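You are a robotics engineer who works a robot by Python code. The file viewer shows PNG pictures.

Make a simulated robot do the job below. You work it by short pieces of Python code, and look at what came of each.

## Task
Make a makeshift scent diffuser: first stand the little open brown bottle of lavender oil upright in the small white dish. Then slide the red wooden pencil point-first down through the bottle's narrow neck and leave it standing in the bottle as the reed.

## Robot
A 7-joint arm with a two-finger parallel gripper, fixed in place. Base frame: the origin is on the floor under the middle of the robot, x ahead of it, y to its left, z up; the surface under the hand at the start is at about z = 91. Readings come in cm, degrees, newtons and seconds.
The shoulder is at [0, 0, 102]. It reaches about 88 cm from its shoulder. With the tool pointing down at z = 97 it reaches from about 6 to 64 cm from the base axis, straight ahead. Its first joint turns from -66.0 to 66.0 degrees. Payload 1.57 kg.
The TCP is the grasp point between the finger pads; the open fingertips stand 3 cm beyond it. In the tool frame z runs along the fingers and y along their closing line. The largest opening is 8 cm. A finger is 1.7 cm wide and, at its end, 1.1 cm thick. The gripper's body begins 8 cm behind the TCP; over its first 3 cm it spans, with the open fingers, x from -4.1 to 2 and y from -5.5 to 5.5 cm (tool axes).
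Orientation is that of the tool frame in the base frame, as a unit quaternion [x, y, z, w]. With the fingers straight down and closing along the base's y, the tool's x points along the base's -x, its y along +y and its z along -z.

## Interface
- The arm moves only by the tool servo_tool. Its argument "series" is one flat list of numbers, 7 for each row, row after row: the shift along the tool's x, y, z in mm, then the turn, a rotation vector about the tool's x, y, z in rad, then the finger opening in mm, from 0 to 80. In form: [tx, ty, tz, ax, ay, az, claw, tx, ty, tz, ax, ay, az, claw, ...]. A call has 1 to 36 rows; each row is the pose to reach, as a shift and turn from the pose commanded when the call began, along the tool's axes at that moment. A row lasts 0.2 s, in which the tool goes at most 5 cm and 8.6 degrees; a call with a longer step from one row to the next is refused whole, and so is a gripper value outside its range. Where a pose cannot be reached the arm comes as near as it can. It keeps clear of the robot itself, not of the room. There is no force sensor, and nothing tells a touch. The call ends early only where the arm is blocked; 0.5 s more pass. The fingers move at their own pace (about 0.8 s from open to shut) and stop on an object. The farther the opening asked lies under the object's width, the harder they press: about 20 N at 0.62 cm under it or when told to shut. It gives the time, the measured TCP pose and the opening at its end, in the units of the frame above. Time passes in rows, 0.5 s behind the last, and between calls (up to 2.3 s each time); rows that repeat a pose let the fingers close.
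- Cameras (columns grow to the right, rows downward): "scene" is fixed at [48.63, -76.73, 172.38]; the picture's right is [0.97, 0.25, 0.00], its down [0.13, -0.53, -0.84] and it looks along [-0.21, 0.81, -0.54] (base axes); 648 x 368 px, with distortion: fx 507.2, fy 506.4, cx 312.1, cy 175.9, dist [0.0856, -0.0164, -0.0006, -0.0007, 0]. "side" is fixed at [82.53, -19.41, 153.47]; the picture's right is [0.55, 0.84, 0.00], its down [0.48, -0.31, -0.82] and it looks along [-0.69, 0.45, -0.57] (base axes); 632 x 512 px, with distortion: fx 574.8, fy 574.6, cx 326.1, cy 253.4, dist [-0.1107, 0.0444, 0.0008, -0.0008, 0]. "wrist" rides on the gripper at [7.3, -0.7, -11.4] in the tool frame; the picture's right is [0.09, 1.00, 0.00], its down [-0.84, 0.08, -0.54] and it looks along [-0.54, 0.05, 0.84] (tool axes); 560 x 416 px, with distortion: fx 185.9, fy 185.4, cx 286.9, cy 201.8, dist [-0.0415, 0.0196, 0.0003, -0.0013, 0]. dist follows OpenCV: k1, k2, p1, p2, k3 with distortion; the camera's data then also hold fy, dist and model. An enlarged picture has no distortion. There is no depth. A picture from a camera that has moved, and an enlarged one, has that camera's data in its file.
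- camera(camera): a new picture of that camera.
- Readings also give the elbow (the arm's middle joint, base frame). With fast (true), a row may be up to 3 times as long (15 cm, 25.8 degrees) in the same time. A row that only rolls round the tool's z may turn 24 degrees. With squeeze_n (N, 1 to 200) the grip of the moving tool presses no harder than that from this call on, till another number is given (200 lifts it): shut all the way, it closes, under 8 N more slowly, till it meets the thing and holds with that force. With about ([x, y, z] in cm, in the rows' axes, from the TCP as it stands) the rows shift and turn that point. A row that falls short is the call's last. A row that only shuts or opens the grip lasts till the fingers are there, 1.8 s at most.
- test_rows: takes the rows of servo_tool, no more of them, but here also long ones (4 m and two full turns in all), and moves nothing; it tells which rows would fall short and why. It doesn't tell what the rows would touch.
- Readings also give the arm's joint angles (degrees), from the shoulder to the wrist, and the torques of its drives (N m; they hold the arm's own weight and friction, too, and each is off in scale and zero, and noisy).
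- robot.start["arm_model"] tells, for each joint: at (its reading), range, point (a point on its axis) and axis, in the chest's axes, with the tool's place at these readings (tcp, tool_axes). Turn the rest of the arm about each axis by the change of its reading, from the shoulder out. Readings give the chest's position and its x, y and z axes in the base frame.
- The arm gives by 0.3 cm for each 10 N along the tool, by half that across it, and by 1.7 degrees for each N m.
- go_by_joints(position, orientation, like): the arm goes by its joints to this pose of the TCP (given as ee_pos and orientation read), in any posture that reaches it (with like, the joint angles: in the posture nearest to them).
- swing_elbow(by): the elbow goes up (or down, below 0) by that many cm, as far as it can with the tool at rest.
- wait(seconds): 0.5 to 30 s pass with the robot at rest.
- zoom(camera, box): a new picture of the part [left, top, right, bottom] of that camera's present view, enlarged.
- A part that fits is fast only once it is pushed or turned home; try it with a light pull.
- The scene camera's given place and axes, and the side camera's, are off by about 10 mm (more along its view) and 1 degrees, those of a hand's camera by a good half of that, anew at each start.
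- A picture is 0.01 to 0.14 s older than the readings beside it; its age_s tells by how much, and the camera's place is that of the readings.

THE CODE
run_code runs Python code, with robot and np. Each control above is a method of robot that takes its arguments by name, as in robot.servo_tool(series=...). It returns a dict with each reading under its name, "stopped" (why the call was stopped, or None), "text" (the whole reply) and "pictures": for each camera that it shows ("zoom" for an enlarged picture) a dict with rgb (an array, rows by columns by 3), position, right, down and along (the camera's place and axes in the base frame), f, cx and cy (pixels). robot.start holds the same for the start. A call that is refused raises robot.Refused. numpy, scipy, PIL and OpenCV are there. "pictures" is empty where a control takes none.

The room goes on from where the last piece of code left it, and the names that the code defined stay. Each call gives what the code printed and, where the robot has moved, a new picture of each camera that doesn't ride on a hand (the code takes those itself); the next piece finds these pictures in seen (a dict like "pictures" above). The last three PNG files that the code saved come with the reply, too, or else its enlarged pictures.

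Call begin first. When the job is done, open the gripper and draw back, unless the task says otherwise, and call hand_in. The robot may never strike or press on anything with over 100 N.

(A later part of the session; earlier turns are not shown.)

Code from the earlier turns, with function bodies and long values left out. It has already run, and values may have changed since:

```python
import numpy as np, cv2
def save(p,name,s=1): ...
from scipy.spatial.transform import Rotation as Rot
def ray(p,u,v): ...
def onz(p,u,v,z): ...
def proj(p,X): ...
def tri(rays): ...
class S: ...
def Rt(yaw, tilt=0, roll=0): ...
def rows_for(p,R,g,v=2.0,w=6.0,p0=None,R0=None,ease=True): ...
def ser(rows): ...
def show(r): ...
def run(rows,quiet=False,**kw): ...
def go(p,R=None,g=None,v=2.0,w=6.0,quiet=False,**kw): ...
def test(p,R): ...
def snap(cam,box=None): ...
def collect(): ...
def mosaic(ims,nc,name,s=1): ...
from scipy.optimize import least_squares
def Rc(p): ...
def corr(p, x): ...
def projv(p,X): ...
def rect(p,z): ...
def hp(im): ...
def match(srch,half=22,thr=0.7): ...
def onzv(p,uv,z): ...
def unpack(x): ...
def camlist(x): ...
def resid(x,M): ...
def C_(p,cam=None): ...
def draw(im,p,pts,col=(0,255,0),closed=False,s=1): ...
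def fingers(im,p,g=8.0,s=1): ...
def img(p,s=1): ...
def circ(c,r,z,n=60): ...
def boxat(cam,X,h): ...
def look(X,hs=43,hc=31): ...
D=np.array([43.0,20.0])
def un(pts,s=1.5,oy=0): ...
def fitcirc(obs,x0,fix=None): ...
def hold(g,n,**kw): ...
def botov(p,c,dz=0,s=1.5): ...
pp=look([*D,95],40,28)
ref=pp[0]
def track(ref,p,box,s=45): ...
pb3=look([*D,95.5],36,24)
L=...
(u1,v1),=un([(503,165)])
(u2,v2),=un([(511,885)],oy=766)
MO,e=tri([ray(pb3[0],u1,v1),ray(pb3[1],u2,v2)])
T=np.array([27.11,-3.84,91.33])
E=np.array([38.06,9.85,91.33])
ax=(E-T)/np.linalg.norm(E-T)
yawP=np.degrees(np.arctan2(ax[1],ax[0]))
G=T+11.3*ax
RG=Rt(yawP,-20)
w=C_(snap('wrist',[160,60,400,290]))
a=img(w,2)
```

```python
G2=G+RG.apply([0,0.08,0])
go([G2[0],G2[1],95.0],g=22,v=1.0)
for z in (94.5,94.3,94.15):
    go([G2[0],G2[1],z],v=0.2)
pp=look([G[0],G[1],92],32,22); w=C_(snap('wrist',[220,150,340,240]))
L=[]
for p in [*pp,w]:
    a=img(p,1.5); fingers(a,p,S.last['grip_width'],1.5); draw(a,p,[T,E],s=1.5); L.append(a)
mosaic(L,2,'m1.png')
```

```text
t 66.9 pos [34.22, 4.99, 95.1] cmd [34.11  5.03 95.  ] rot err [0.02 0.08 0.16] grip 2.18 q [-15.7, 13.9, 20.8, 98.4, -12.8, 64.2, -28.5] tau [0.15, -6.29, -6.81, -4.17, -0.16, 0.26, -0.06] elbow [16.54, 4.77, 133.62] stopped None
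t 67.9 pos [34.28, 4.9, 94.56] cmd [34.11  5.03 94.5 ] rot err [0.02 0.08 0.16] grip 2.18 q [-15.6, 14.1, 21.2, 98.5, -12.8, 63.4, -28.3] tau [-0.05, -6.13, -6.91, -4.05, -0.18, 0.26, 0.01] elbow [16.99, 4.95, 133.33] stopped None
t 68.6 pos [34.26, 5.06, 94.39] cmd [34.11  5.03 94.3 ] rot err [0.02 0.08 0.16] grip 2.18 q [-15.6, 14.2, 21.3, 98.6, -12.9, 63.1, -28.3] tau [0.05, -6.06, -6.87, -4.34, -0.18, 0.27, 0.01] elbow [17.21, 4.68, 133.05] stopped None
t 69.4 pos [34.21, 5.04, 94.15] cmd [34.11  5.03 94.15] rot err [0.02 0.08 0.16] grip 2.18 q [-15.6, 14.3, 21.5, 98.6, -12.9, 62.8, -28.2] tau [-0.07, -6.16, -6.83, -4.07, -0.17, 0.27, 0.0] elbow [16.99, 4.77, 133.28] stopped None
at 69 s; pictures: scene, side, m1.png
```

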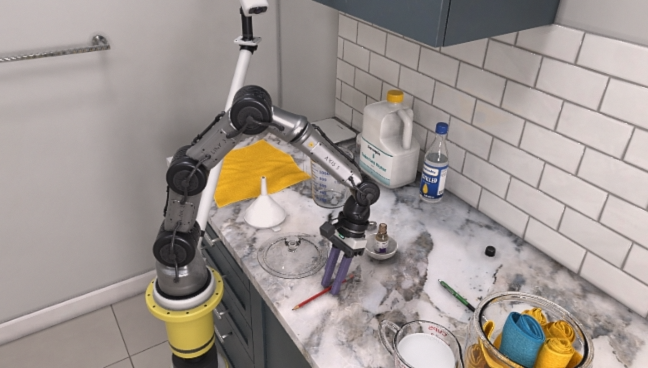

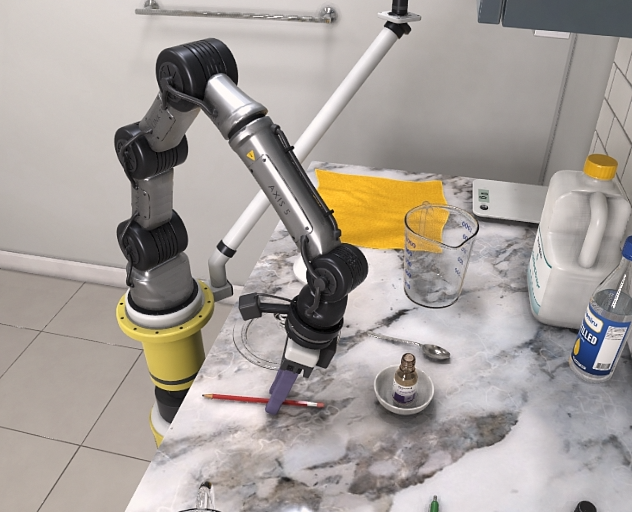

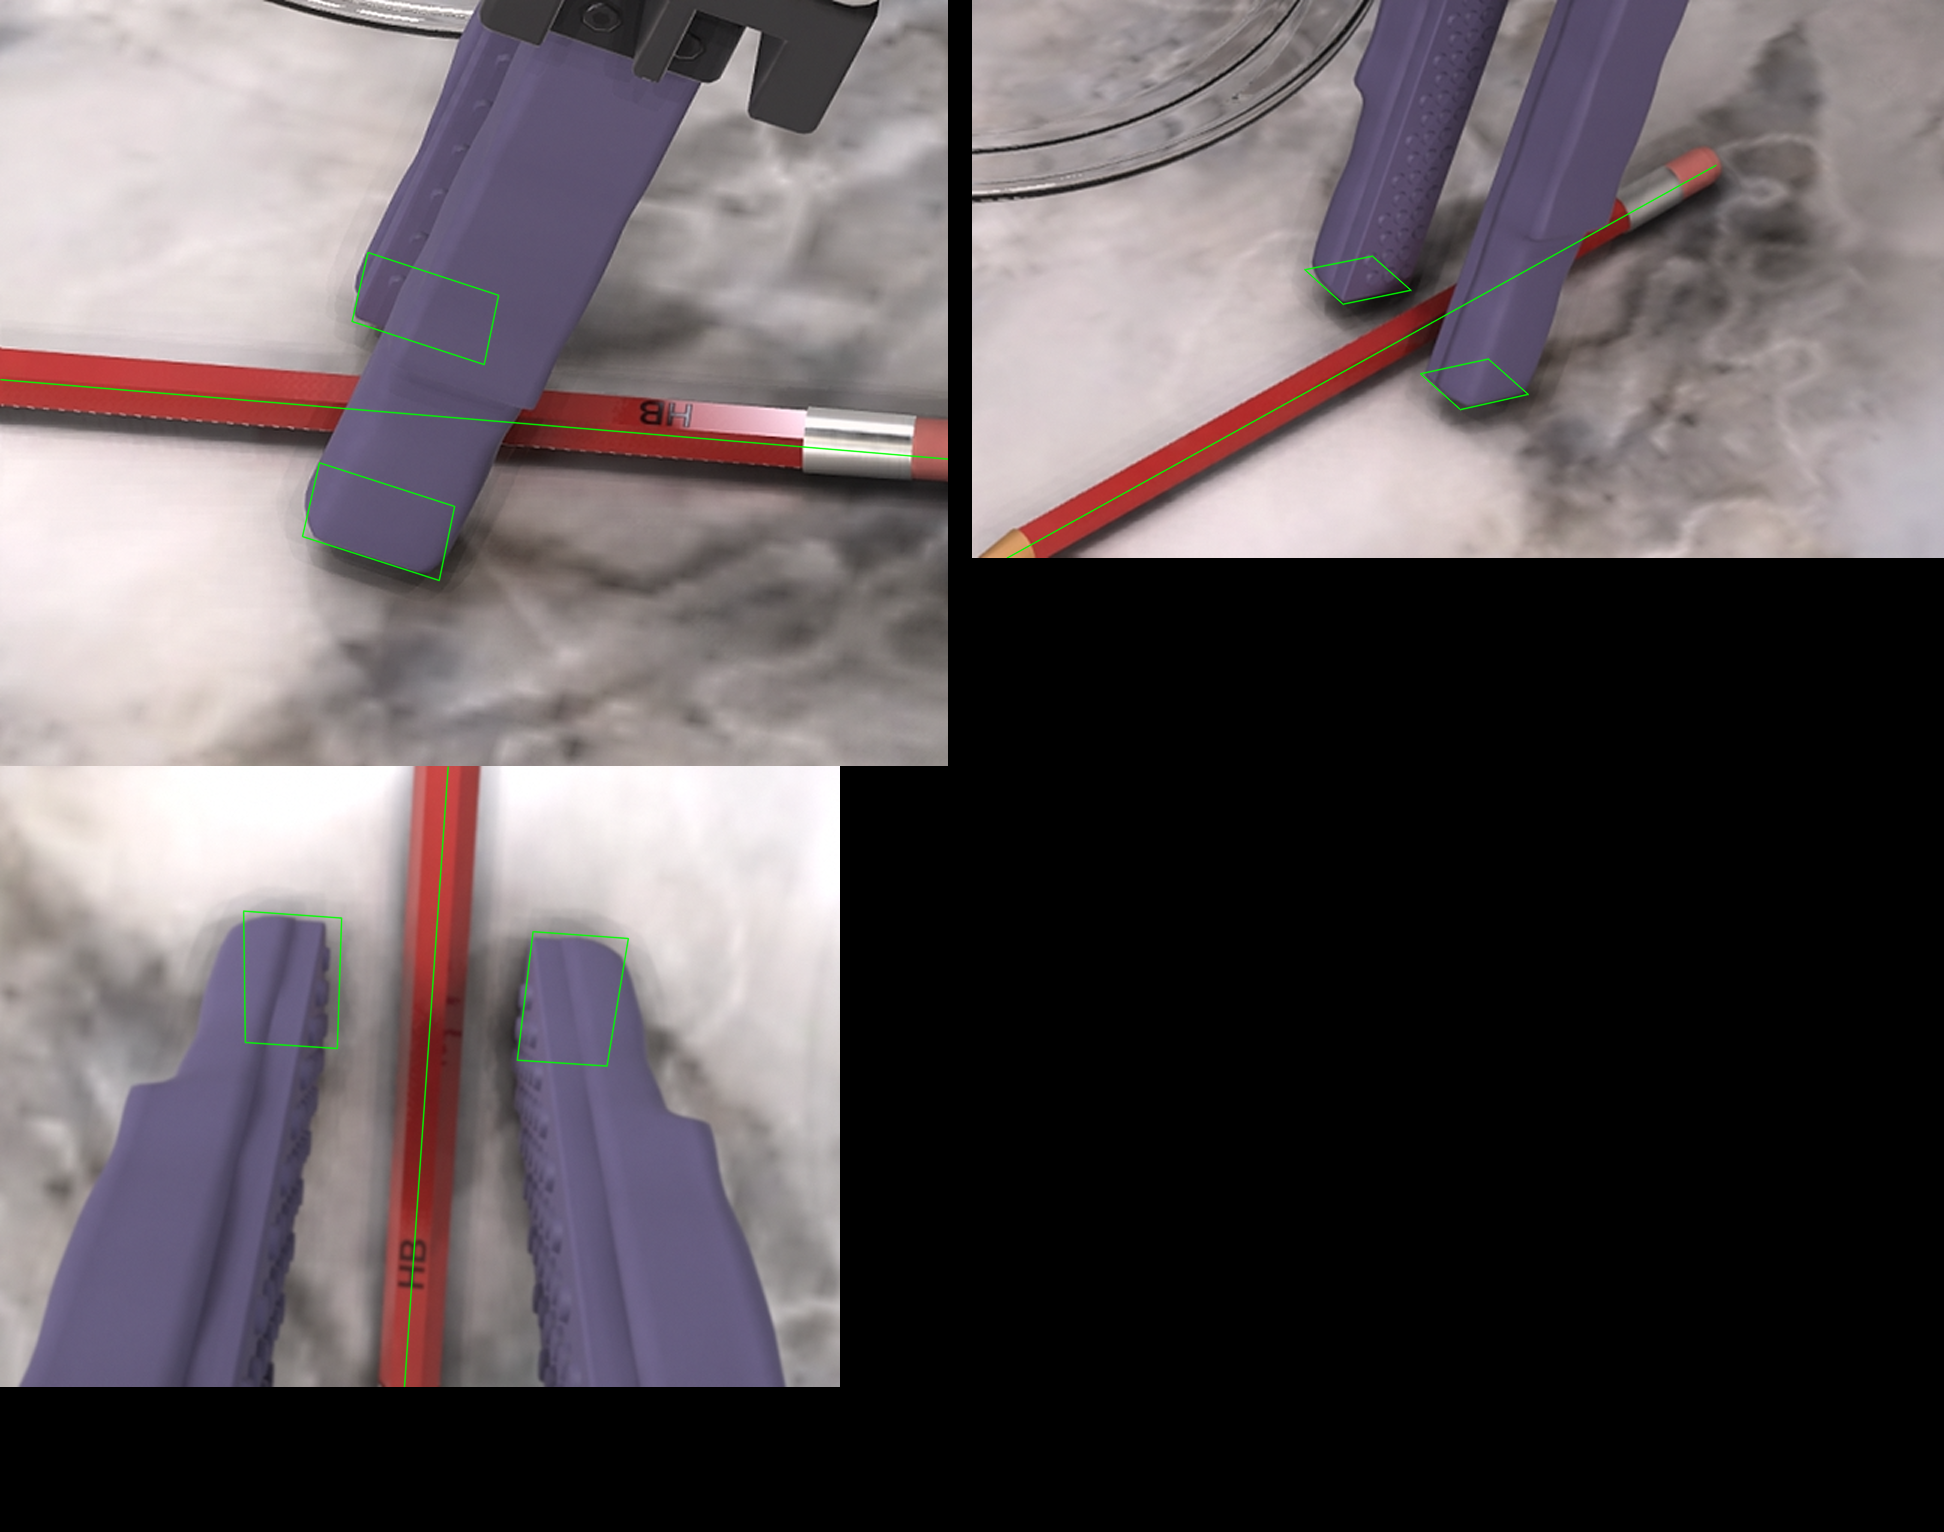

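```python
G2=G2+RG.apply([0,0.07,0])
for z in (94.07,93.99,93.91,93.83):
    r=go([G2[0],G2[1],z],v=0.2)
    if r['joint torques'][1]+r['joint torques'][2]>-12.0: break
```

```text
t 70.1 pos [34.12, 5.08, 94.12] cmd [34.05  5.08 94.07] rot err [0.07 0.23 0.13] grip 2.17 q [-15.7, 14.4, 21.5, 98.6, -12.9, 62.7, -28.1] tau [0.14, -6.0, -6.76, -3.92, -0.22, 0.31, -0.05] elbow [17.21, 5.01, 133.25] stopped None
t 70.5 pos [34.12, 5.09, 94.12] cmd [34.05  5.08 93.99] rot err [0.07 0.23 0.13] grip 2.17 q [-15.7, 14.4, 21.5, 98.6, -12.9, 62.7, -28.1] tau [-0.4, -5.58, -6.07, -3.71, -0.12, 0.07, 0.04] elbow [17.21, 5.01, 133.25] stopped None
at 71 s; pictures: scene, side
```

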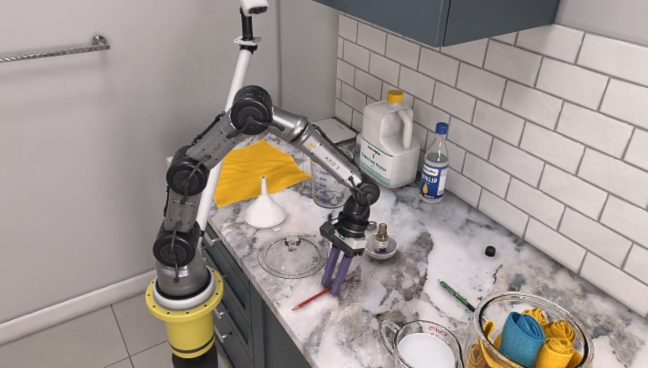

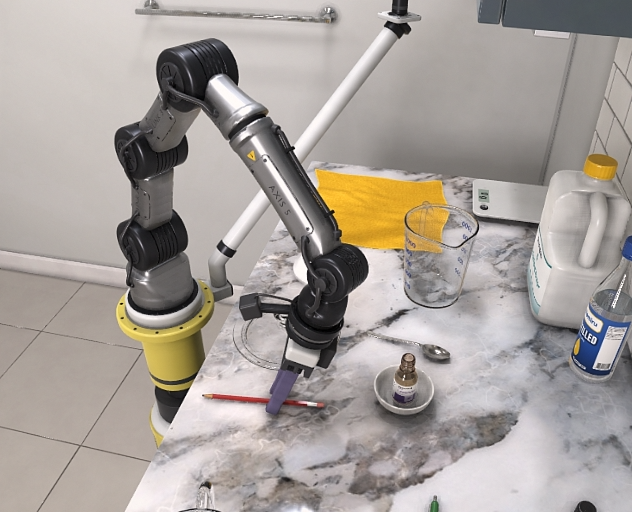

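```python
go([G2[0],G2[1],94.09],v=0.2)
hold(15,2); hold(10,2); hold(0,3)
r=robot.wait(seconds=1.0); print(r['grip_width'])
wa=C_(snap('wrist',[200,60,380,290]))
go(S.p+[0,0,1.2],v=0.4)
wb=C_(snap('wrist',[200,60,380,290]))
pp=look([32.5,3,92.5],60,36)
mosaic([*pp,wa,wb],2,'m1.png',1.5)
```

```text
t 71.0 pos [34.11, 5.09, 94.12] cmd [34.05  5.08 94.09] rot err [0.02 0.08 0.16] grip 2.18 q [-15.8, 14.4, 21.5, 98.6, -12.9, 62.7, -28.0] tau [-0.08, -6.16, -7.08, -4.31, -0.04, 0.4, -0.08] elbow [17.21, 5.01, 133.25] stopped None
t 71.8 pos [34.11, 5.09, 94.12] cmd [34.05  5.08 94.09] rot err [0.02 0.08 0.16] grip 1.49 q [-15.8, 14.4, 21.5, 98.6, -12.9, 62.7, -28.0] tau [-0.16, -6.19, -7.0, -4.05, -0.1, 0.31, -0.04] elbow [17.21, 5.01, 133.25] stopped None
t 72.6 pos [34.11, 5.09, 94.12] cmd [34.05  5.08 94.09] rot err [0.07 0.23 0.13] grip 0.96 q [-15.8, 14.4, 21.5, 98.6, -12.9, 62.7, -28.0] tau [-0.05, -6.26, -7.01, -4.09, -0.17, 0.28, -0.02] elbow [17.21, 5.01, 133.25] stopped None
t 73.6 pos [34.11, 5.09, 94.12] cmd [34.05  5.08 94.09] rot err [0.07 0.23 0.13] grip 0.65 q [-15.8, 14.4, 21.5, 98.6, -12.9, 62.7, -28.0] tau [0.0, -6.28, -7.01, -4.15, -0.13, 0.28, -0.01] elbow [17.21, 5.01, 133.25] stopped None
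0.65
t 75.9 pos [34.04, 5.07, 95.23] cmd [34.05  5.08 95.29] rot err [ 0.07 -0.02  0.17] grip 0.65 q [-15.8, 13.5, 20.7, 98.5, -12.7, 64.5, -28.5] tau [-0.14, -5.94, -7.22, -4.6, -0.16, 0.36, -0.05] elbow [16.25, 4.64, 133.73] stopped None
at 76 s; pictures: scene, side, m1.png
```

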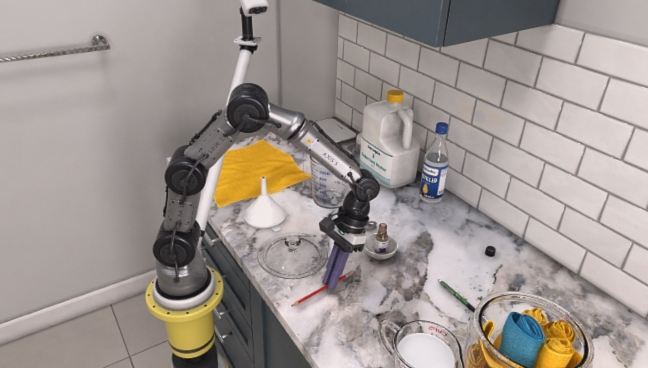

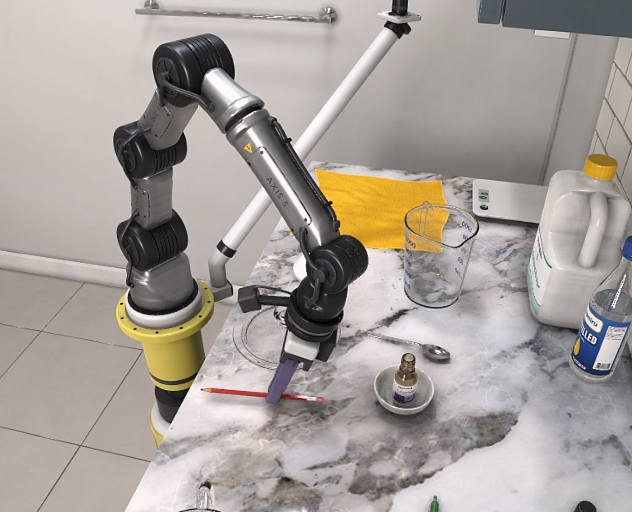

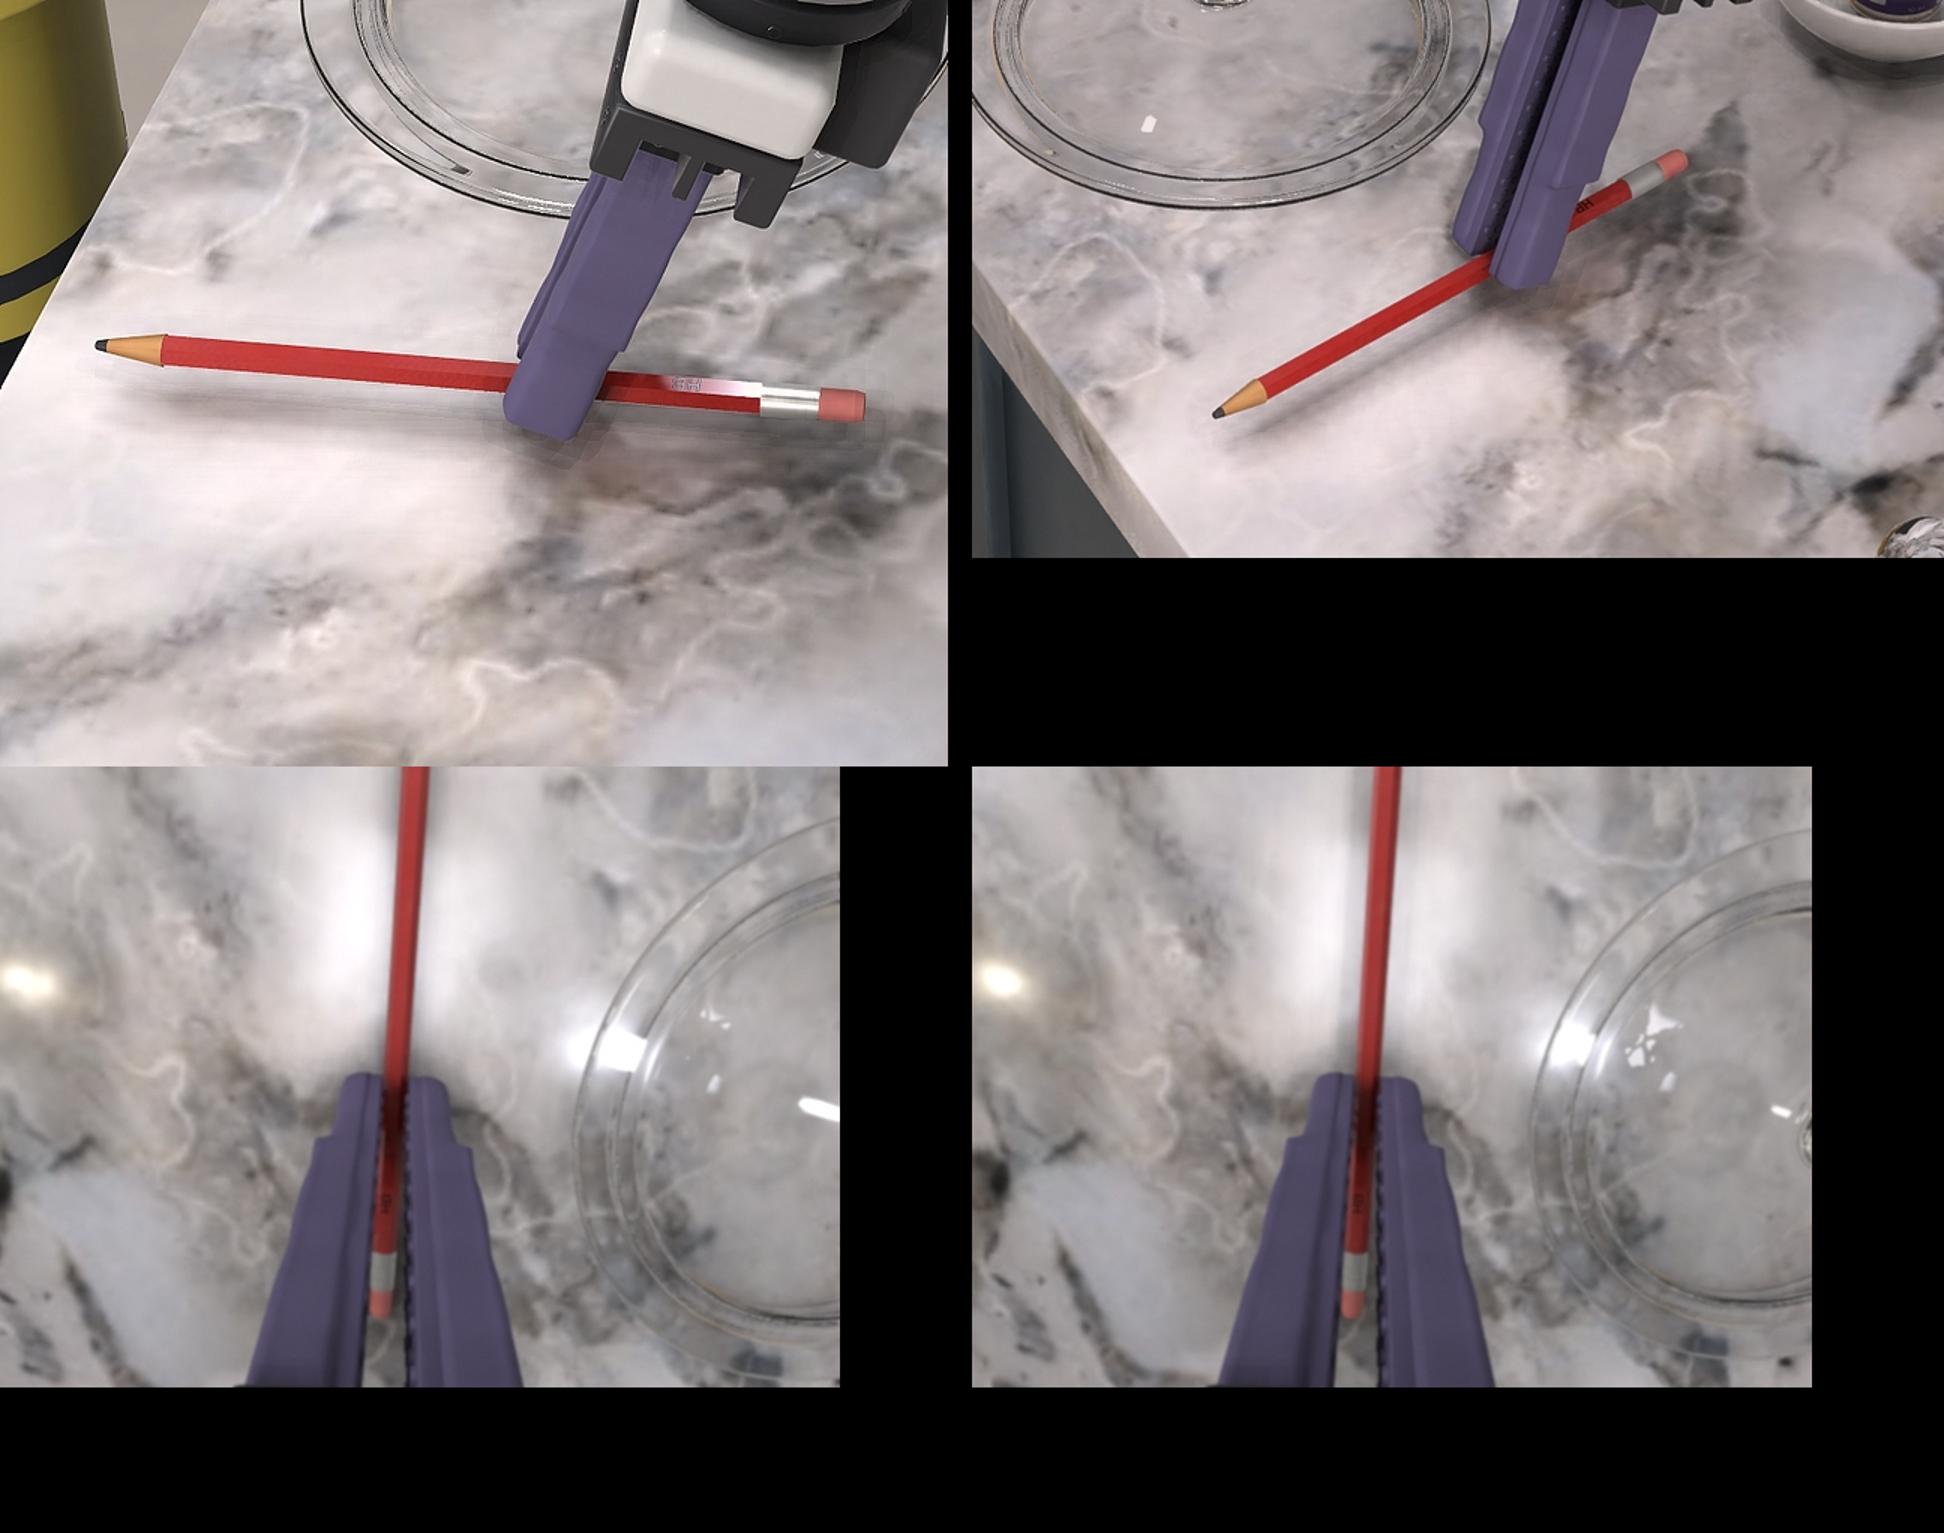

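```python
am=robot.start['arm_model']
def fk(q):
    R=Rot.identity(); t=np.zeros(3)
    for i in range(7):
        Ri=Rot.from_rotvec(np.array(am['axis'][i])*np.radians(q[i]-am['at'][i])); pi=np.array(am['point'][i])
        t=t+R.apply(pi-Ri.apply(pi)); R=R*Ri
    return R.apply(am['tcp'])+t+[0,0,102],R*Rot.from_matrix(np.array(am['tool_axes']).T)
def ik(p,R,q0):
    def f(q):
        a,b=fk(q); return np.r_[a-p,20*(b*R.inv()).as_rotvec(),0.002*(q-q0)]
    return least_squares(f,q0).x
go([S.p[0],S.p[1],104],v=1.5)
RI=Rt(yawP,70); PI=np.array([39.5,15,114.5])
rows=rows_for(PI,RI,0,v=2,w=5); q=np.array(S.last['joint angles'],float)
for k,(p,R,g) in enumerate(rows):
    q=ik(p,R,q)
    if k%3==0: print(k,q)
print(len(rows)); print(robot.test_rows(series=ser(rows))['text'])
```

```text
t 77.9 pos [34.2, 5.07, 104.06] cmd [ 34.05   5.08 104.  ] rot err [ 0.07 -0.02  0.17] grip 0.65 q [-15.8, 10.1, 14.1, 93.6, -11.6, 79.0, -31.8] tau [-0.18, -5.76, -6.87, -4.87, -0.22, 0.35, -0.03] elbow [12.96, 3.43, 136.01] stopped None
0 [-15.75   9.71  14.24  94.03 -11.53  78.46 -31.65]
3 [-14.91   7.74  14.07  94.87  -9.14  75.67 -33.23]
6 [-13.04   3.99  13.95  96.73  -3.91  70.04 -36.83]
9 [-10.12  -0.8   14.29  99.6    4.64  62.29 -43.23]
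12 [ -6.39  -5.88  15.63 103.2   17.59  53.79 -53.76]
15 [ -2.52 -10.78  18.79 106.62  35.78  46.94 -69.47]
18 [  0.52 -15.4   24.47 108.52  57.06  44.23 -88.29]
21 [   2.16  -19.15   31.18  108.8    75.78   45.54 -104.68]
24 [   2.61  -21.3    36.21  108.48   87.97   48.2  -115.08]
27 [   2.62  -21.95   38.07  108.28   92.27   49.51 -118.68]
28
every row is in reach
at 78 s; pictures: scene, side
```

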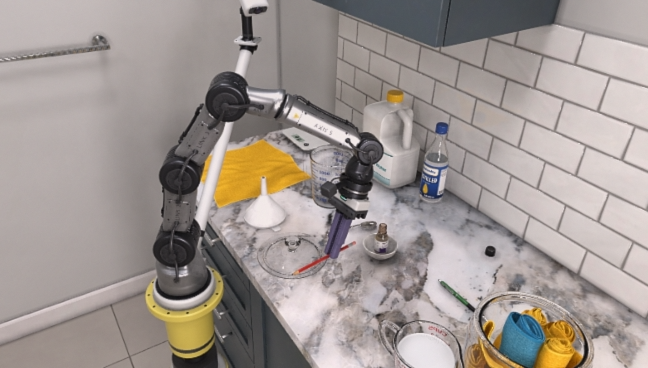

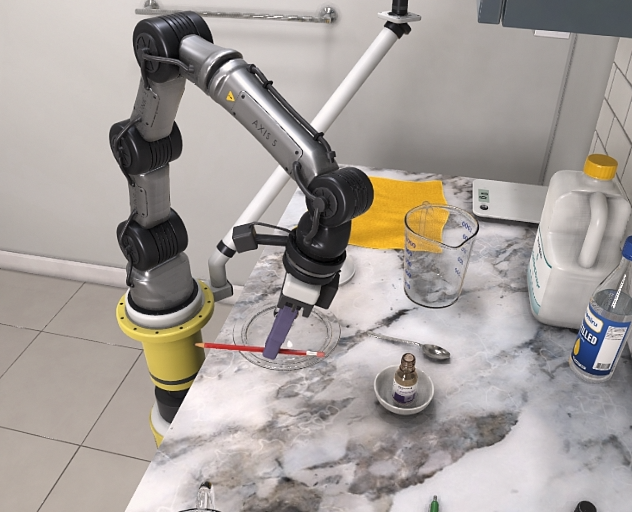

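```python
go(PI,RI,v=2,w=4)
pp=look([41.5,17.5,108.5],85,52); w=C_(snap('wrist'))
mosaic([*pp,w],2,'m1.png',1.5)
```

```text
t 84.9 pos [39.55, 14.99, 114.55] cmd [ 39.5  15.  114.5] rot err [ 0.05  0.07 -0.22] grip 0.65 q [2.7, -21.4, 37.1, 108.8, 92.3, 49.6, -118.7] tau [0.14, -3.43, -6.66, -5.34, 0.78, 0.42, -0.07] elbow [1.03, -0.04, 136.31] stopped None
at 85 s; pictures: scene, side, m1.png
```

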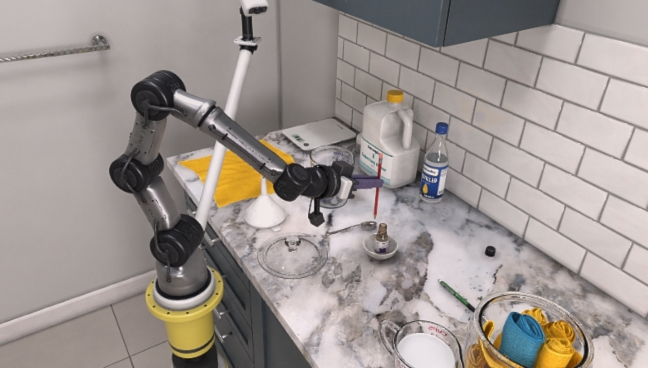

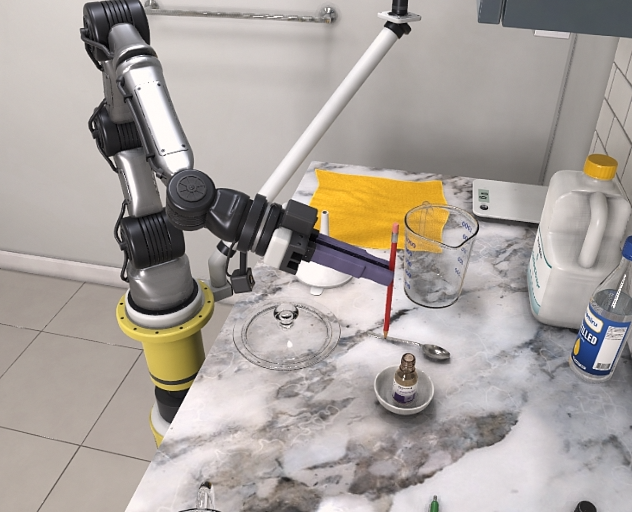

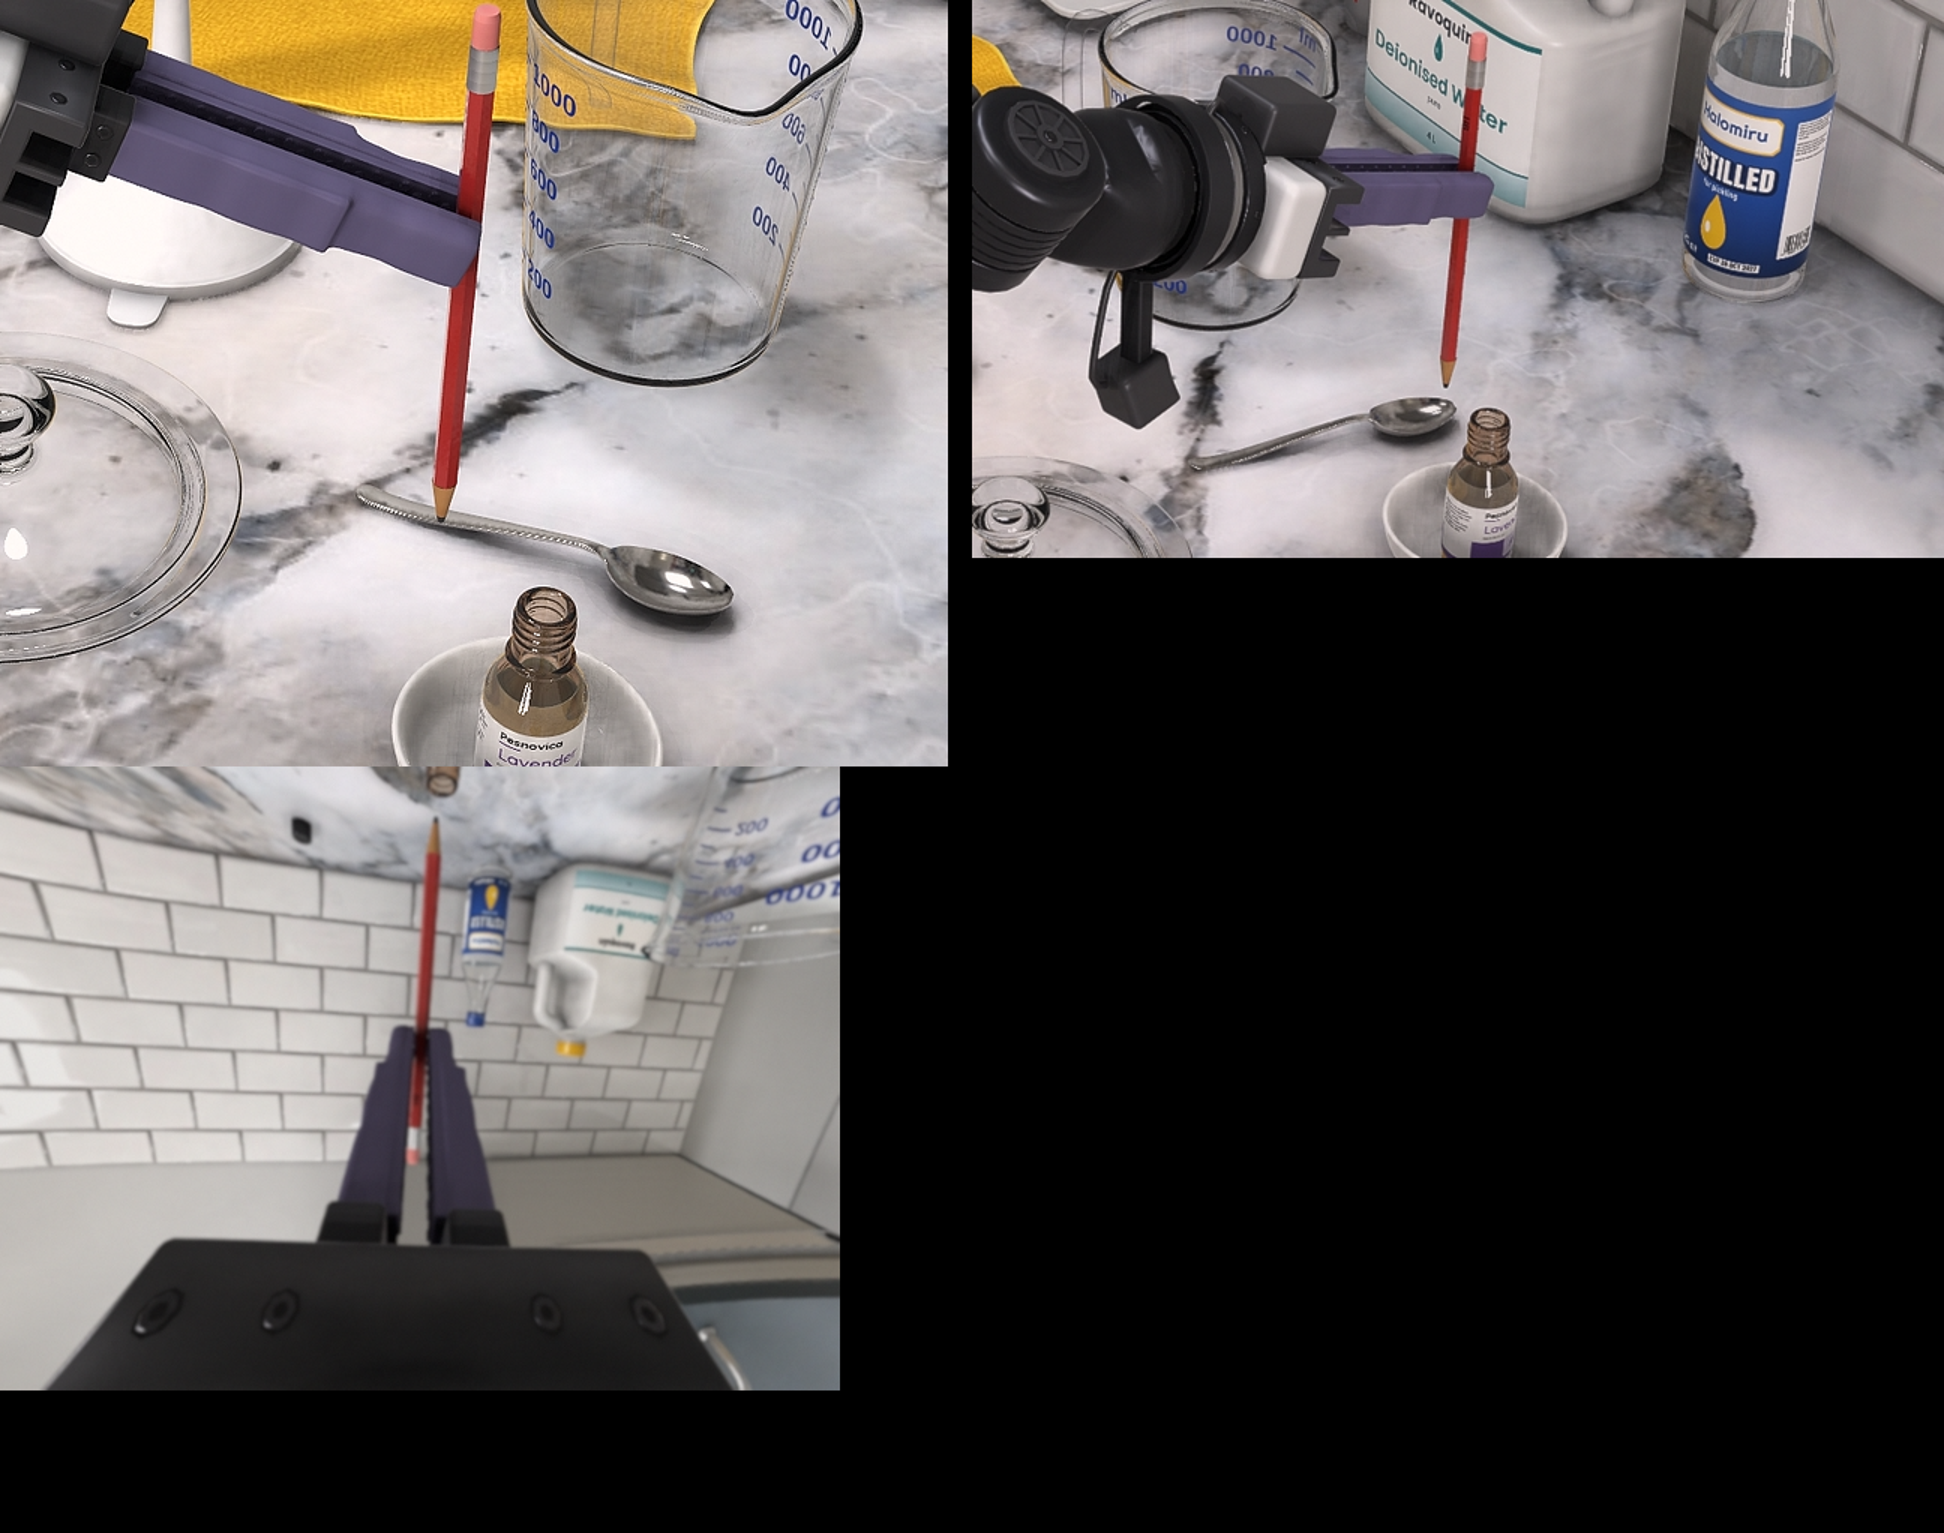

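```python
def redline(p,vmin=0,vmax=9999):
    f=img(p).astype(float); sc_=(f[...,0]-np.maximum(f[...,1],f[...,2]))/(f[...,0]+10)
    m=(sc_>0.38)&(np.abs(f[...,1]-f[...,2])<22)&(f[...,0]>70)
    P=[]
    for v in range(max(0,vmin),min(vmax,m.shape[0])):
        u=np.nonzero(m[v])[0]
        if len(u)>=5 and u[-1]-u[0]<len(u)+4: P.append((v,(u[0]+u[-1])/2,u[-1]-u[0]+1))
    P=np.array(P); P=P[P[:,2]>=np.median(P[:,2])*0.85]
    for _ in range(3):
        c=np.polyfit(P[:,0],P[:,1],1); e=np.abs(np.polyval(c,P[:,0])-P[:,1]); P=P[e<max(1.0,2.5*np.median(e))]
    o,d1=ray(p,np.polyval(c,P[0,0]),P[0,0]); _,d2=ray(p,np.polyval(c,P[-1,0]),P[-1,0]); n=np.cross(d1,d2)
    return o,n/np.linalg.norm(n)
def axis(ps):
    L=[redline(p) for p in ps]
    def at(z):
        A=np.array([n[:2] for o,n in L]); b=np.array([n@o-n[2]*z for o,n in L]); return np.linalg.lstsq(A,b,rcond=None)[0]
    return at
at=axis(pp); print(at(103),at(113),'lean deg',np.degrees((at(113)-at(103))/10))
(u1,v1),=un([(441,522)]); (u2,v2),=un([(1446-972,388)])
tip,e=tri([ray(pp[0],u1,v1),ray(pp[1],u2,v2)]); print(tip,e)
(u1,v1),=un([(488,10)]); (u2,v2),=un([(1479-972,36)])
er,e=tri([ray(pp[0],u1,v1),ray(pp[1],u2,v2)]); print(er,e)
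tipL=S.R.inv().apply(tip-S.p); print(tipL)
```

```text
[41.27 17.16] [41.27 17.15] lean deg [ 0.04 -0.08]
[ 41.33  17.09 103.1 ] [0.0017720784336174768, 0.0017720784335919027]
[ 41.29  17.12 120.58] [0.00833870437447463, 0.00833870437445446]
[ 9.77 -0.12  6.51]
at 85 s; pictures: none, as the robot has not moved
```

```python
off=np.array([41.28,17.15,103.1])-S.p
go(np.array([MO[0],MO[1],102.5])-off,v=1)
go(np.array([MO[0],MO[1],100.4])-off,v=0.6)
def check(zc=101,name='m1.png'):
    pp=look([MO[0],MO[1],zc],36,24); at=axis(pp); print('axis at mouth',at(MO[2]),'err',at(MO[2])-MO[:2],'lean',np.degrees((at(105)-at(100))/5))
    w=C_(snap('wrist',[230,0,360,96])); L=[]
    for p in [*pp,w]:
        a=img(p,1.5); draw(a,p,circ(MO,0.57,MO[2]),s=1.5); draw(a,p,circ(MO,0.85,MO[2]),s=1.5); draw(a,p,[MO,MO+[0,0,6]],s=1.5); L.append(a)
    mosaic(L,2,name); return pp,at
pp,at=check(102)
```

```text
t 86.6 pos [41.49, 17.7, 113.85] cmd [ 41.41  17.79 113.9 ] rot err [ 0.05  0.07 -0.22] grip 0.65 q [-3.0, -18.5, 38.5, 105.3, 96.6, 44.9, -120.1] tau [-0.02, -3.49, -7.04, -5.8, 0.73, 0.46, -0.07] elbow [3.04, 0.04, 135.96] stopped None
t 88.1 pos [41.47, 17.73, 111.96] cmd [ 41.41  17.79 111.8 ] rot err [ 0.08  0.08 -0.07] grip 0.65 q [-3.1, -18.5, 41.8, 105.2, 99.9, 45.4, -124.9] tau [0.04, -3.95, -7.09, -5.3, 0.77, 0.47, -0.09] elbow [3.99, 0.2, 135.52] stopped None
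axis at mouth [43.29 19.99] err [0.11 0.05] lean [ 0.02 -0.16]
at 88 s; pictures: scene, side, m1.png
```

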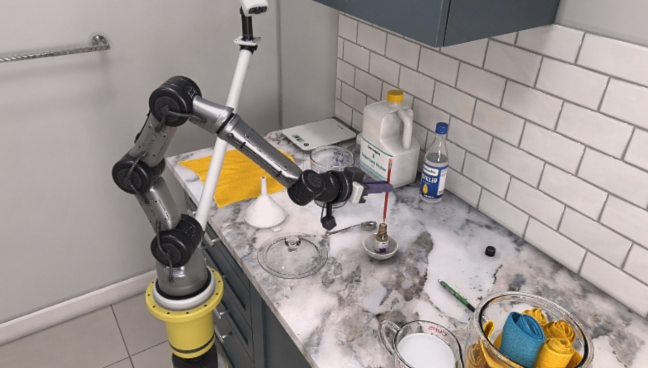

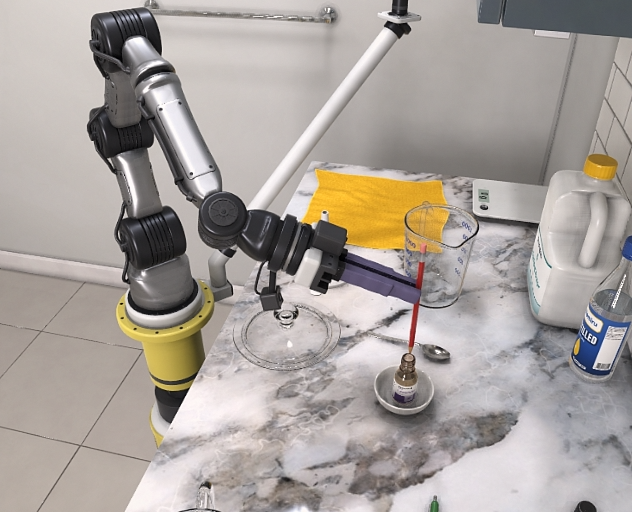

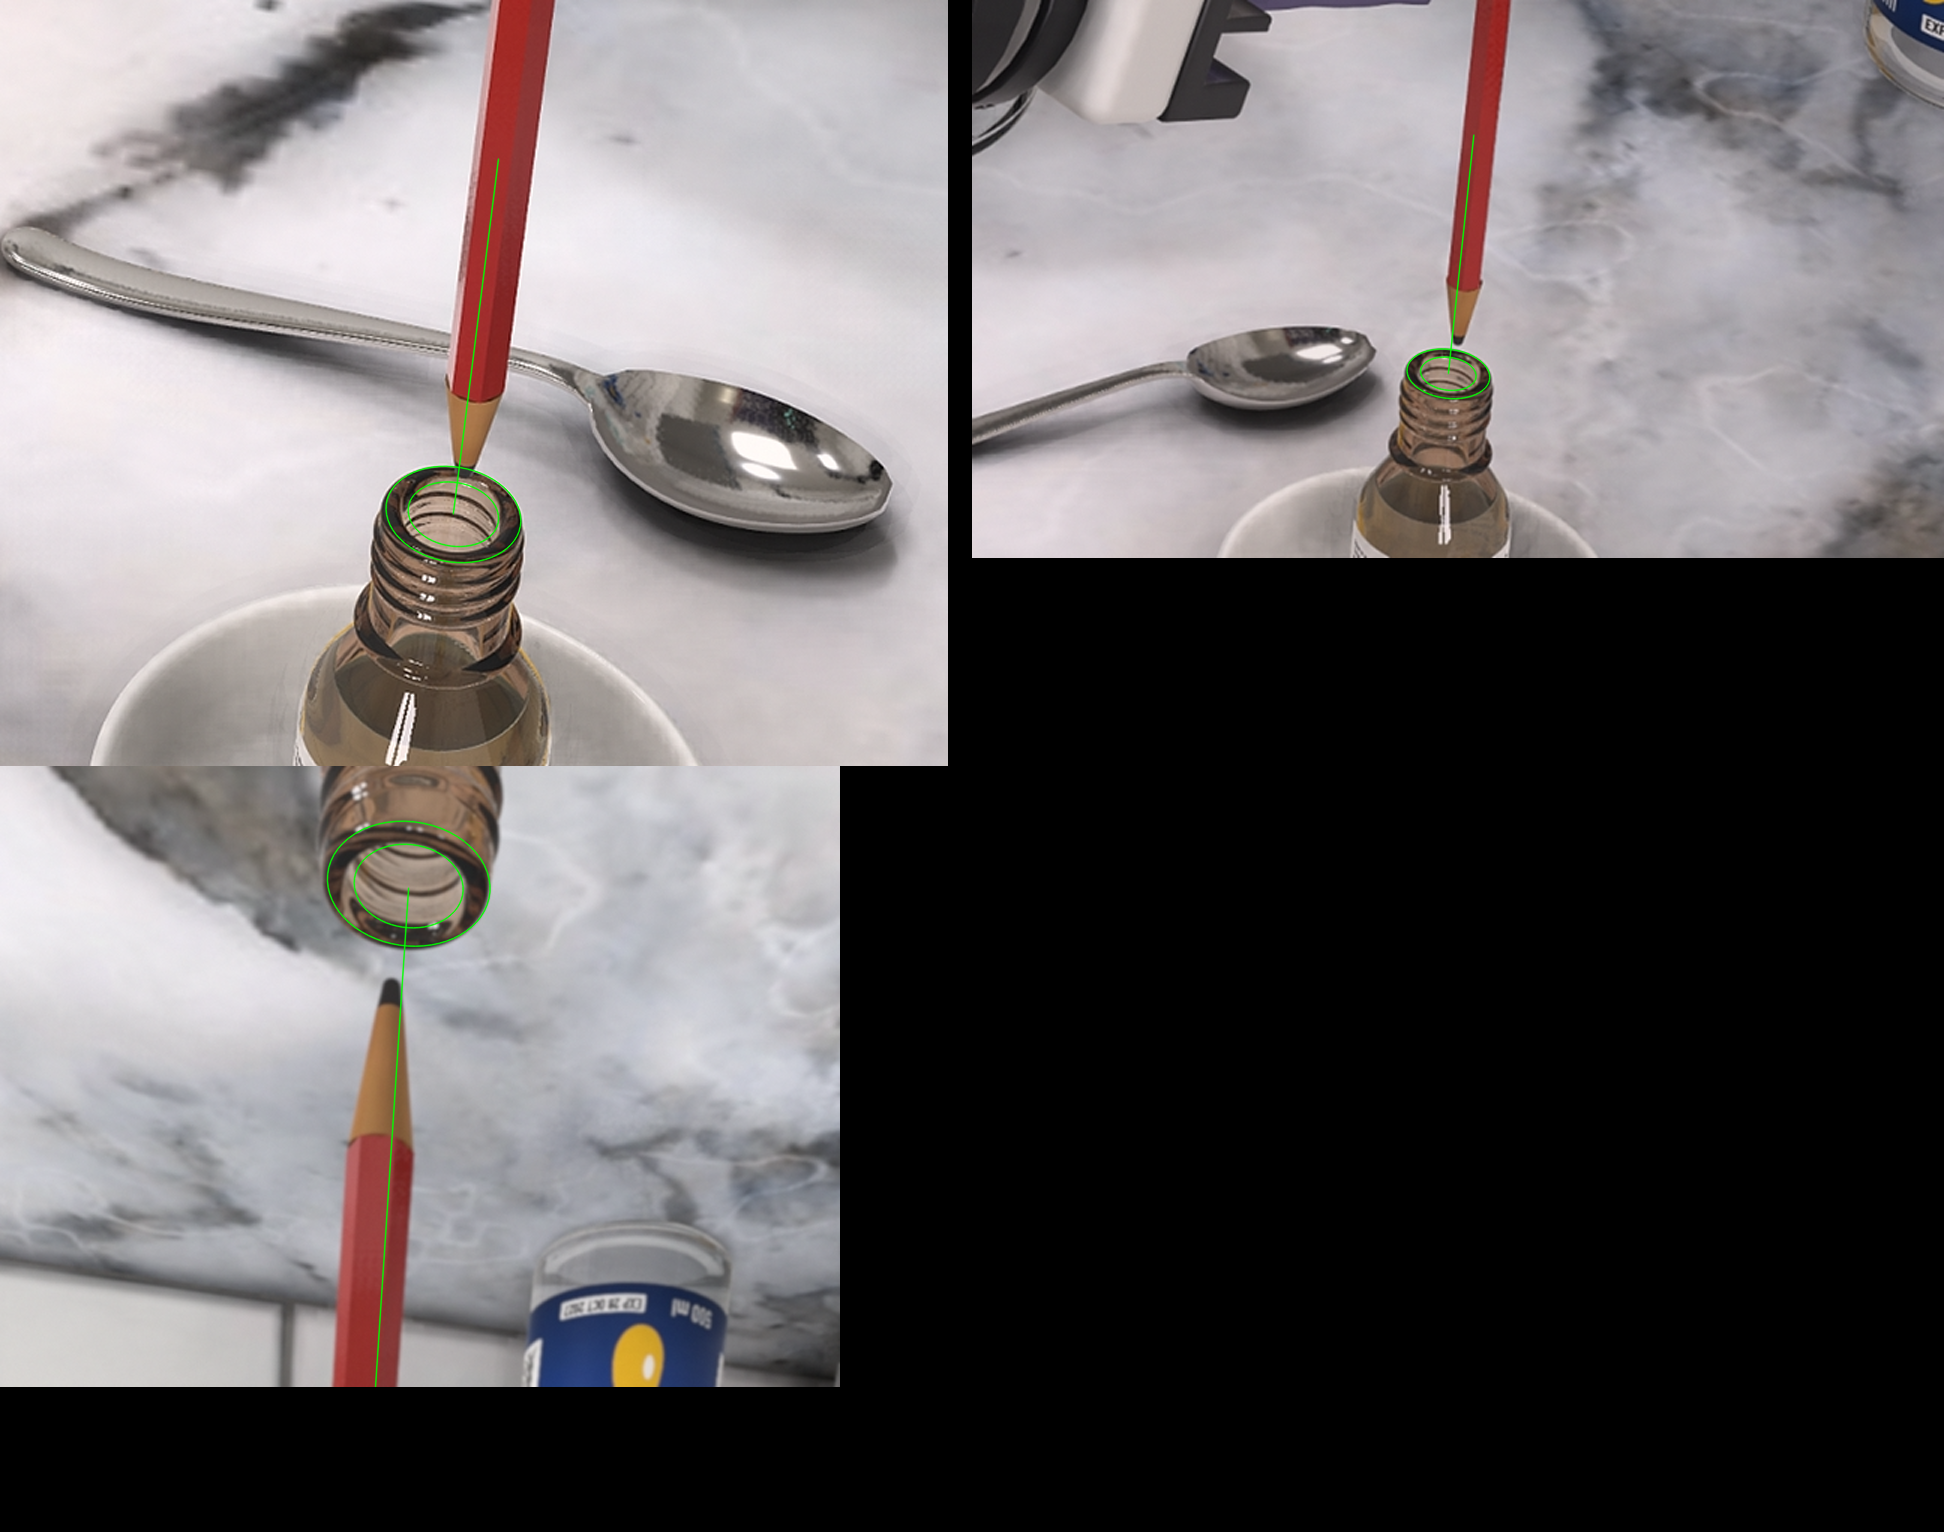

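```python
go(S.p+[-0.13,-0.02,-0.3],v=0.2)
go(S.p+[0,0,-0.9],v=0.3)
pp,at=check(102)
```

```text
t 88.8 pos [41.46, 17.73, 111.53] cmd [ 41.28  17.77 111.5 ] rot err [0.09 0.12 0.14] grip 0.65 q [-3.1, -18.8, 42.5, 105.5, 100.5, 45.5, -125.7] tau [0.06, -3.79, -7.49, -5.49, 0.56, 0.51, 0.01] elbow [4.22, 0.39, 135.45] stopped None
t 90.1 pos [41.4, 17.75, 110.66] cmd [ 41.28  17.77 110.6 ] rot err [0.09 0.12 0.14] grip 0.65 q [-3.0, -18.7, 44.0, 105.5, 101.9, 45.9, -127.8] tau [-0.39, -3.93, -7.13, -5.63, 0.76, 0.43, -0.06] elbow [4.54, 0.13, 135.2] stopped None
axis at mouth [43.09 19.89] err [-0.1  -0.05] lean [ 0.06 -0.18]
at 90 s; pictures: scene, side, m1.png
```

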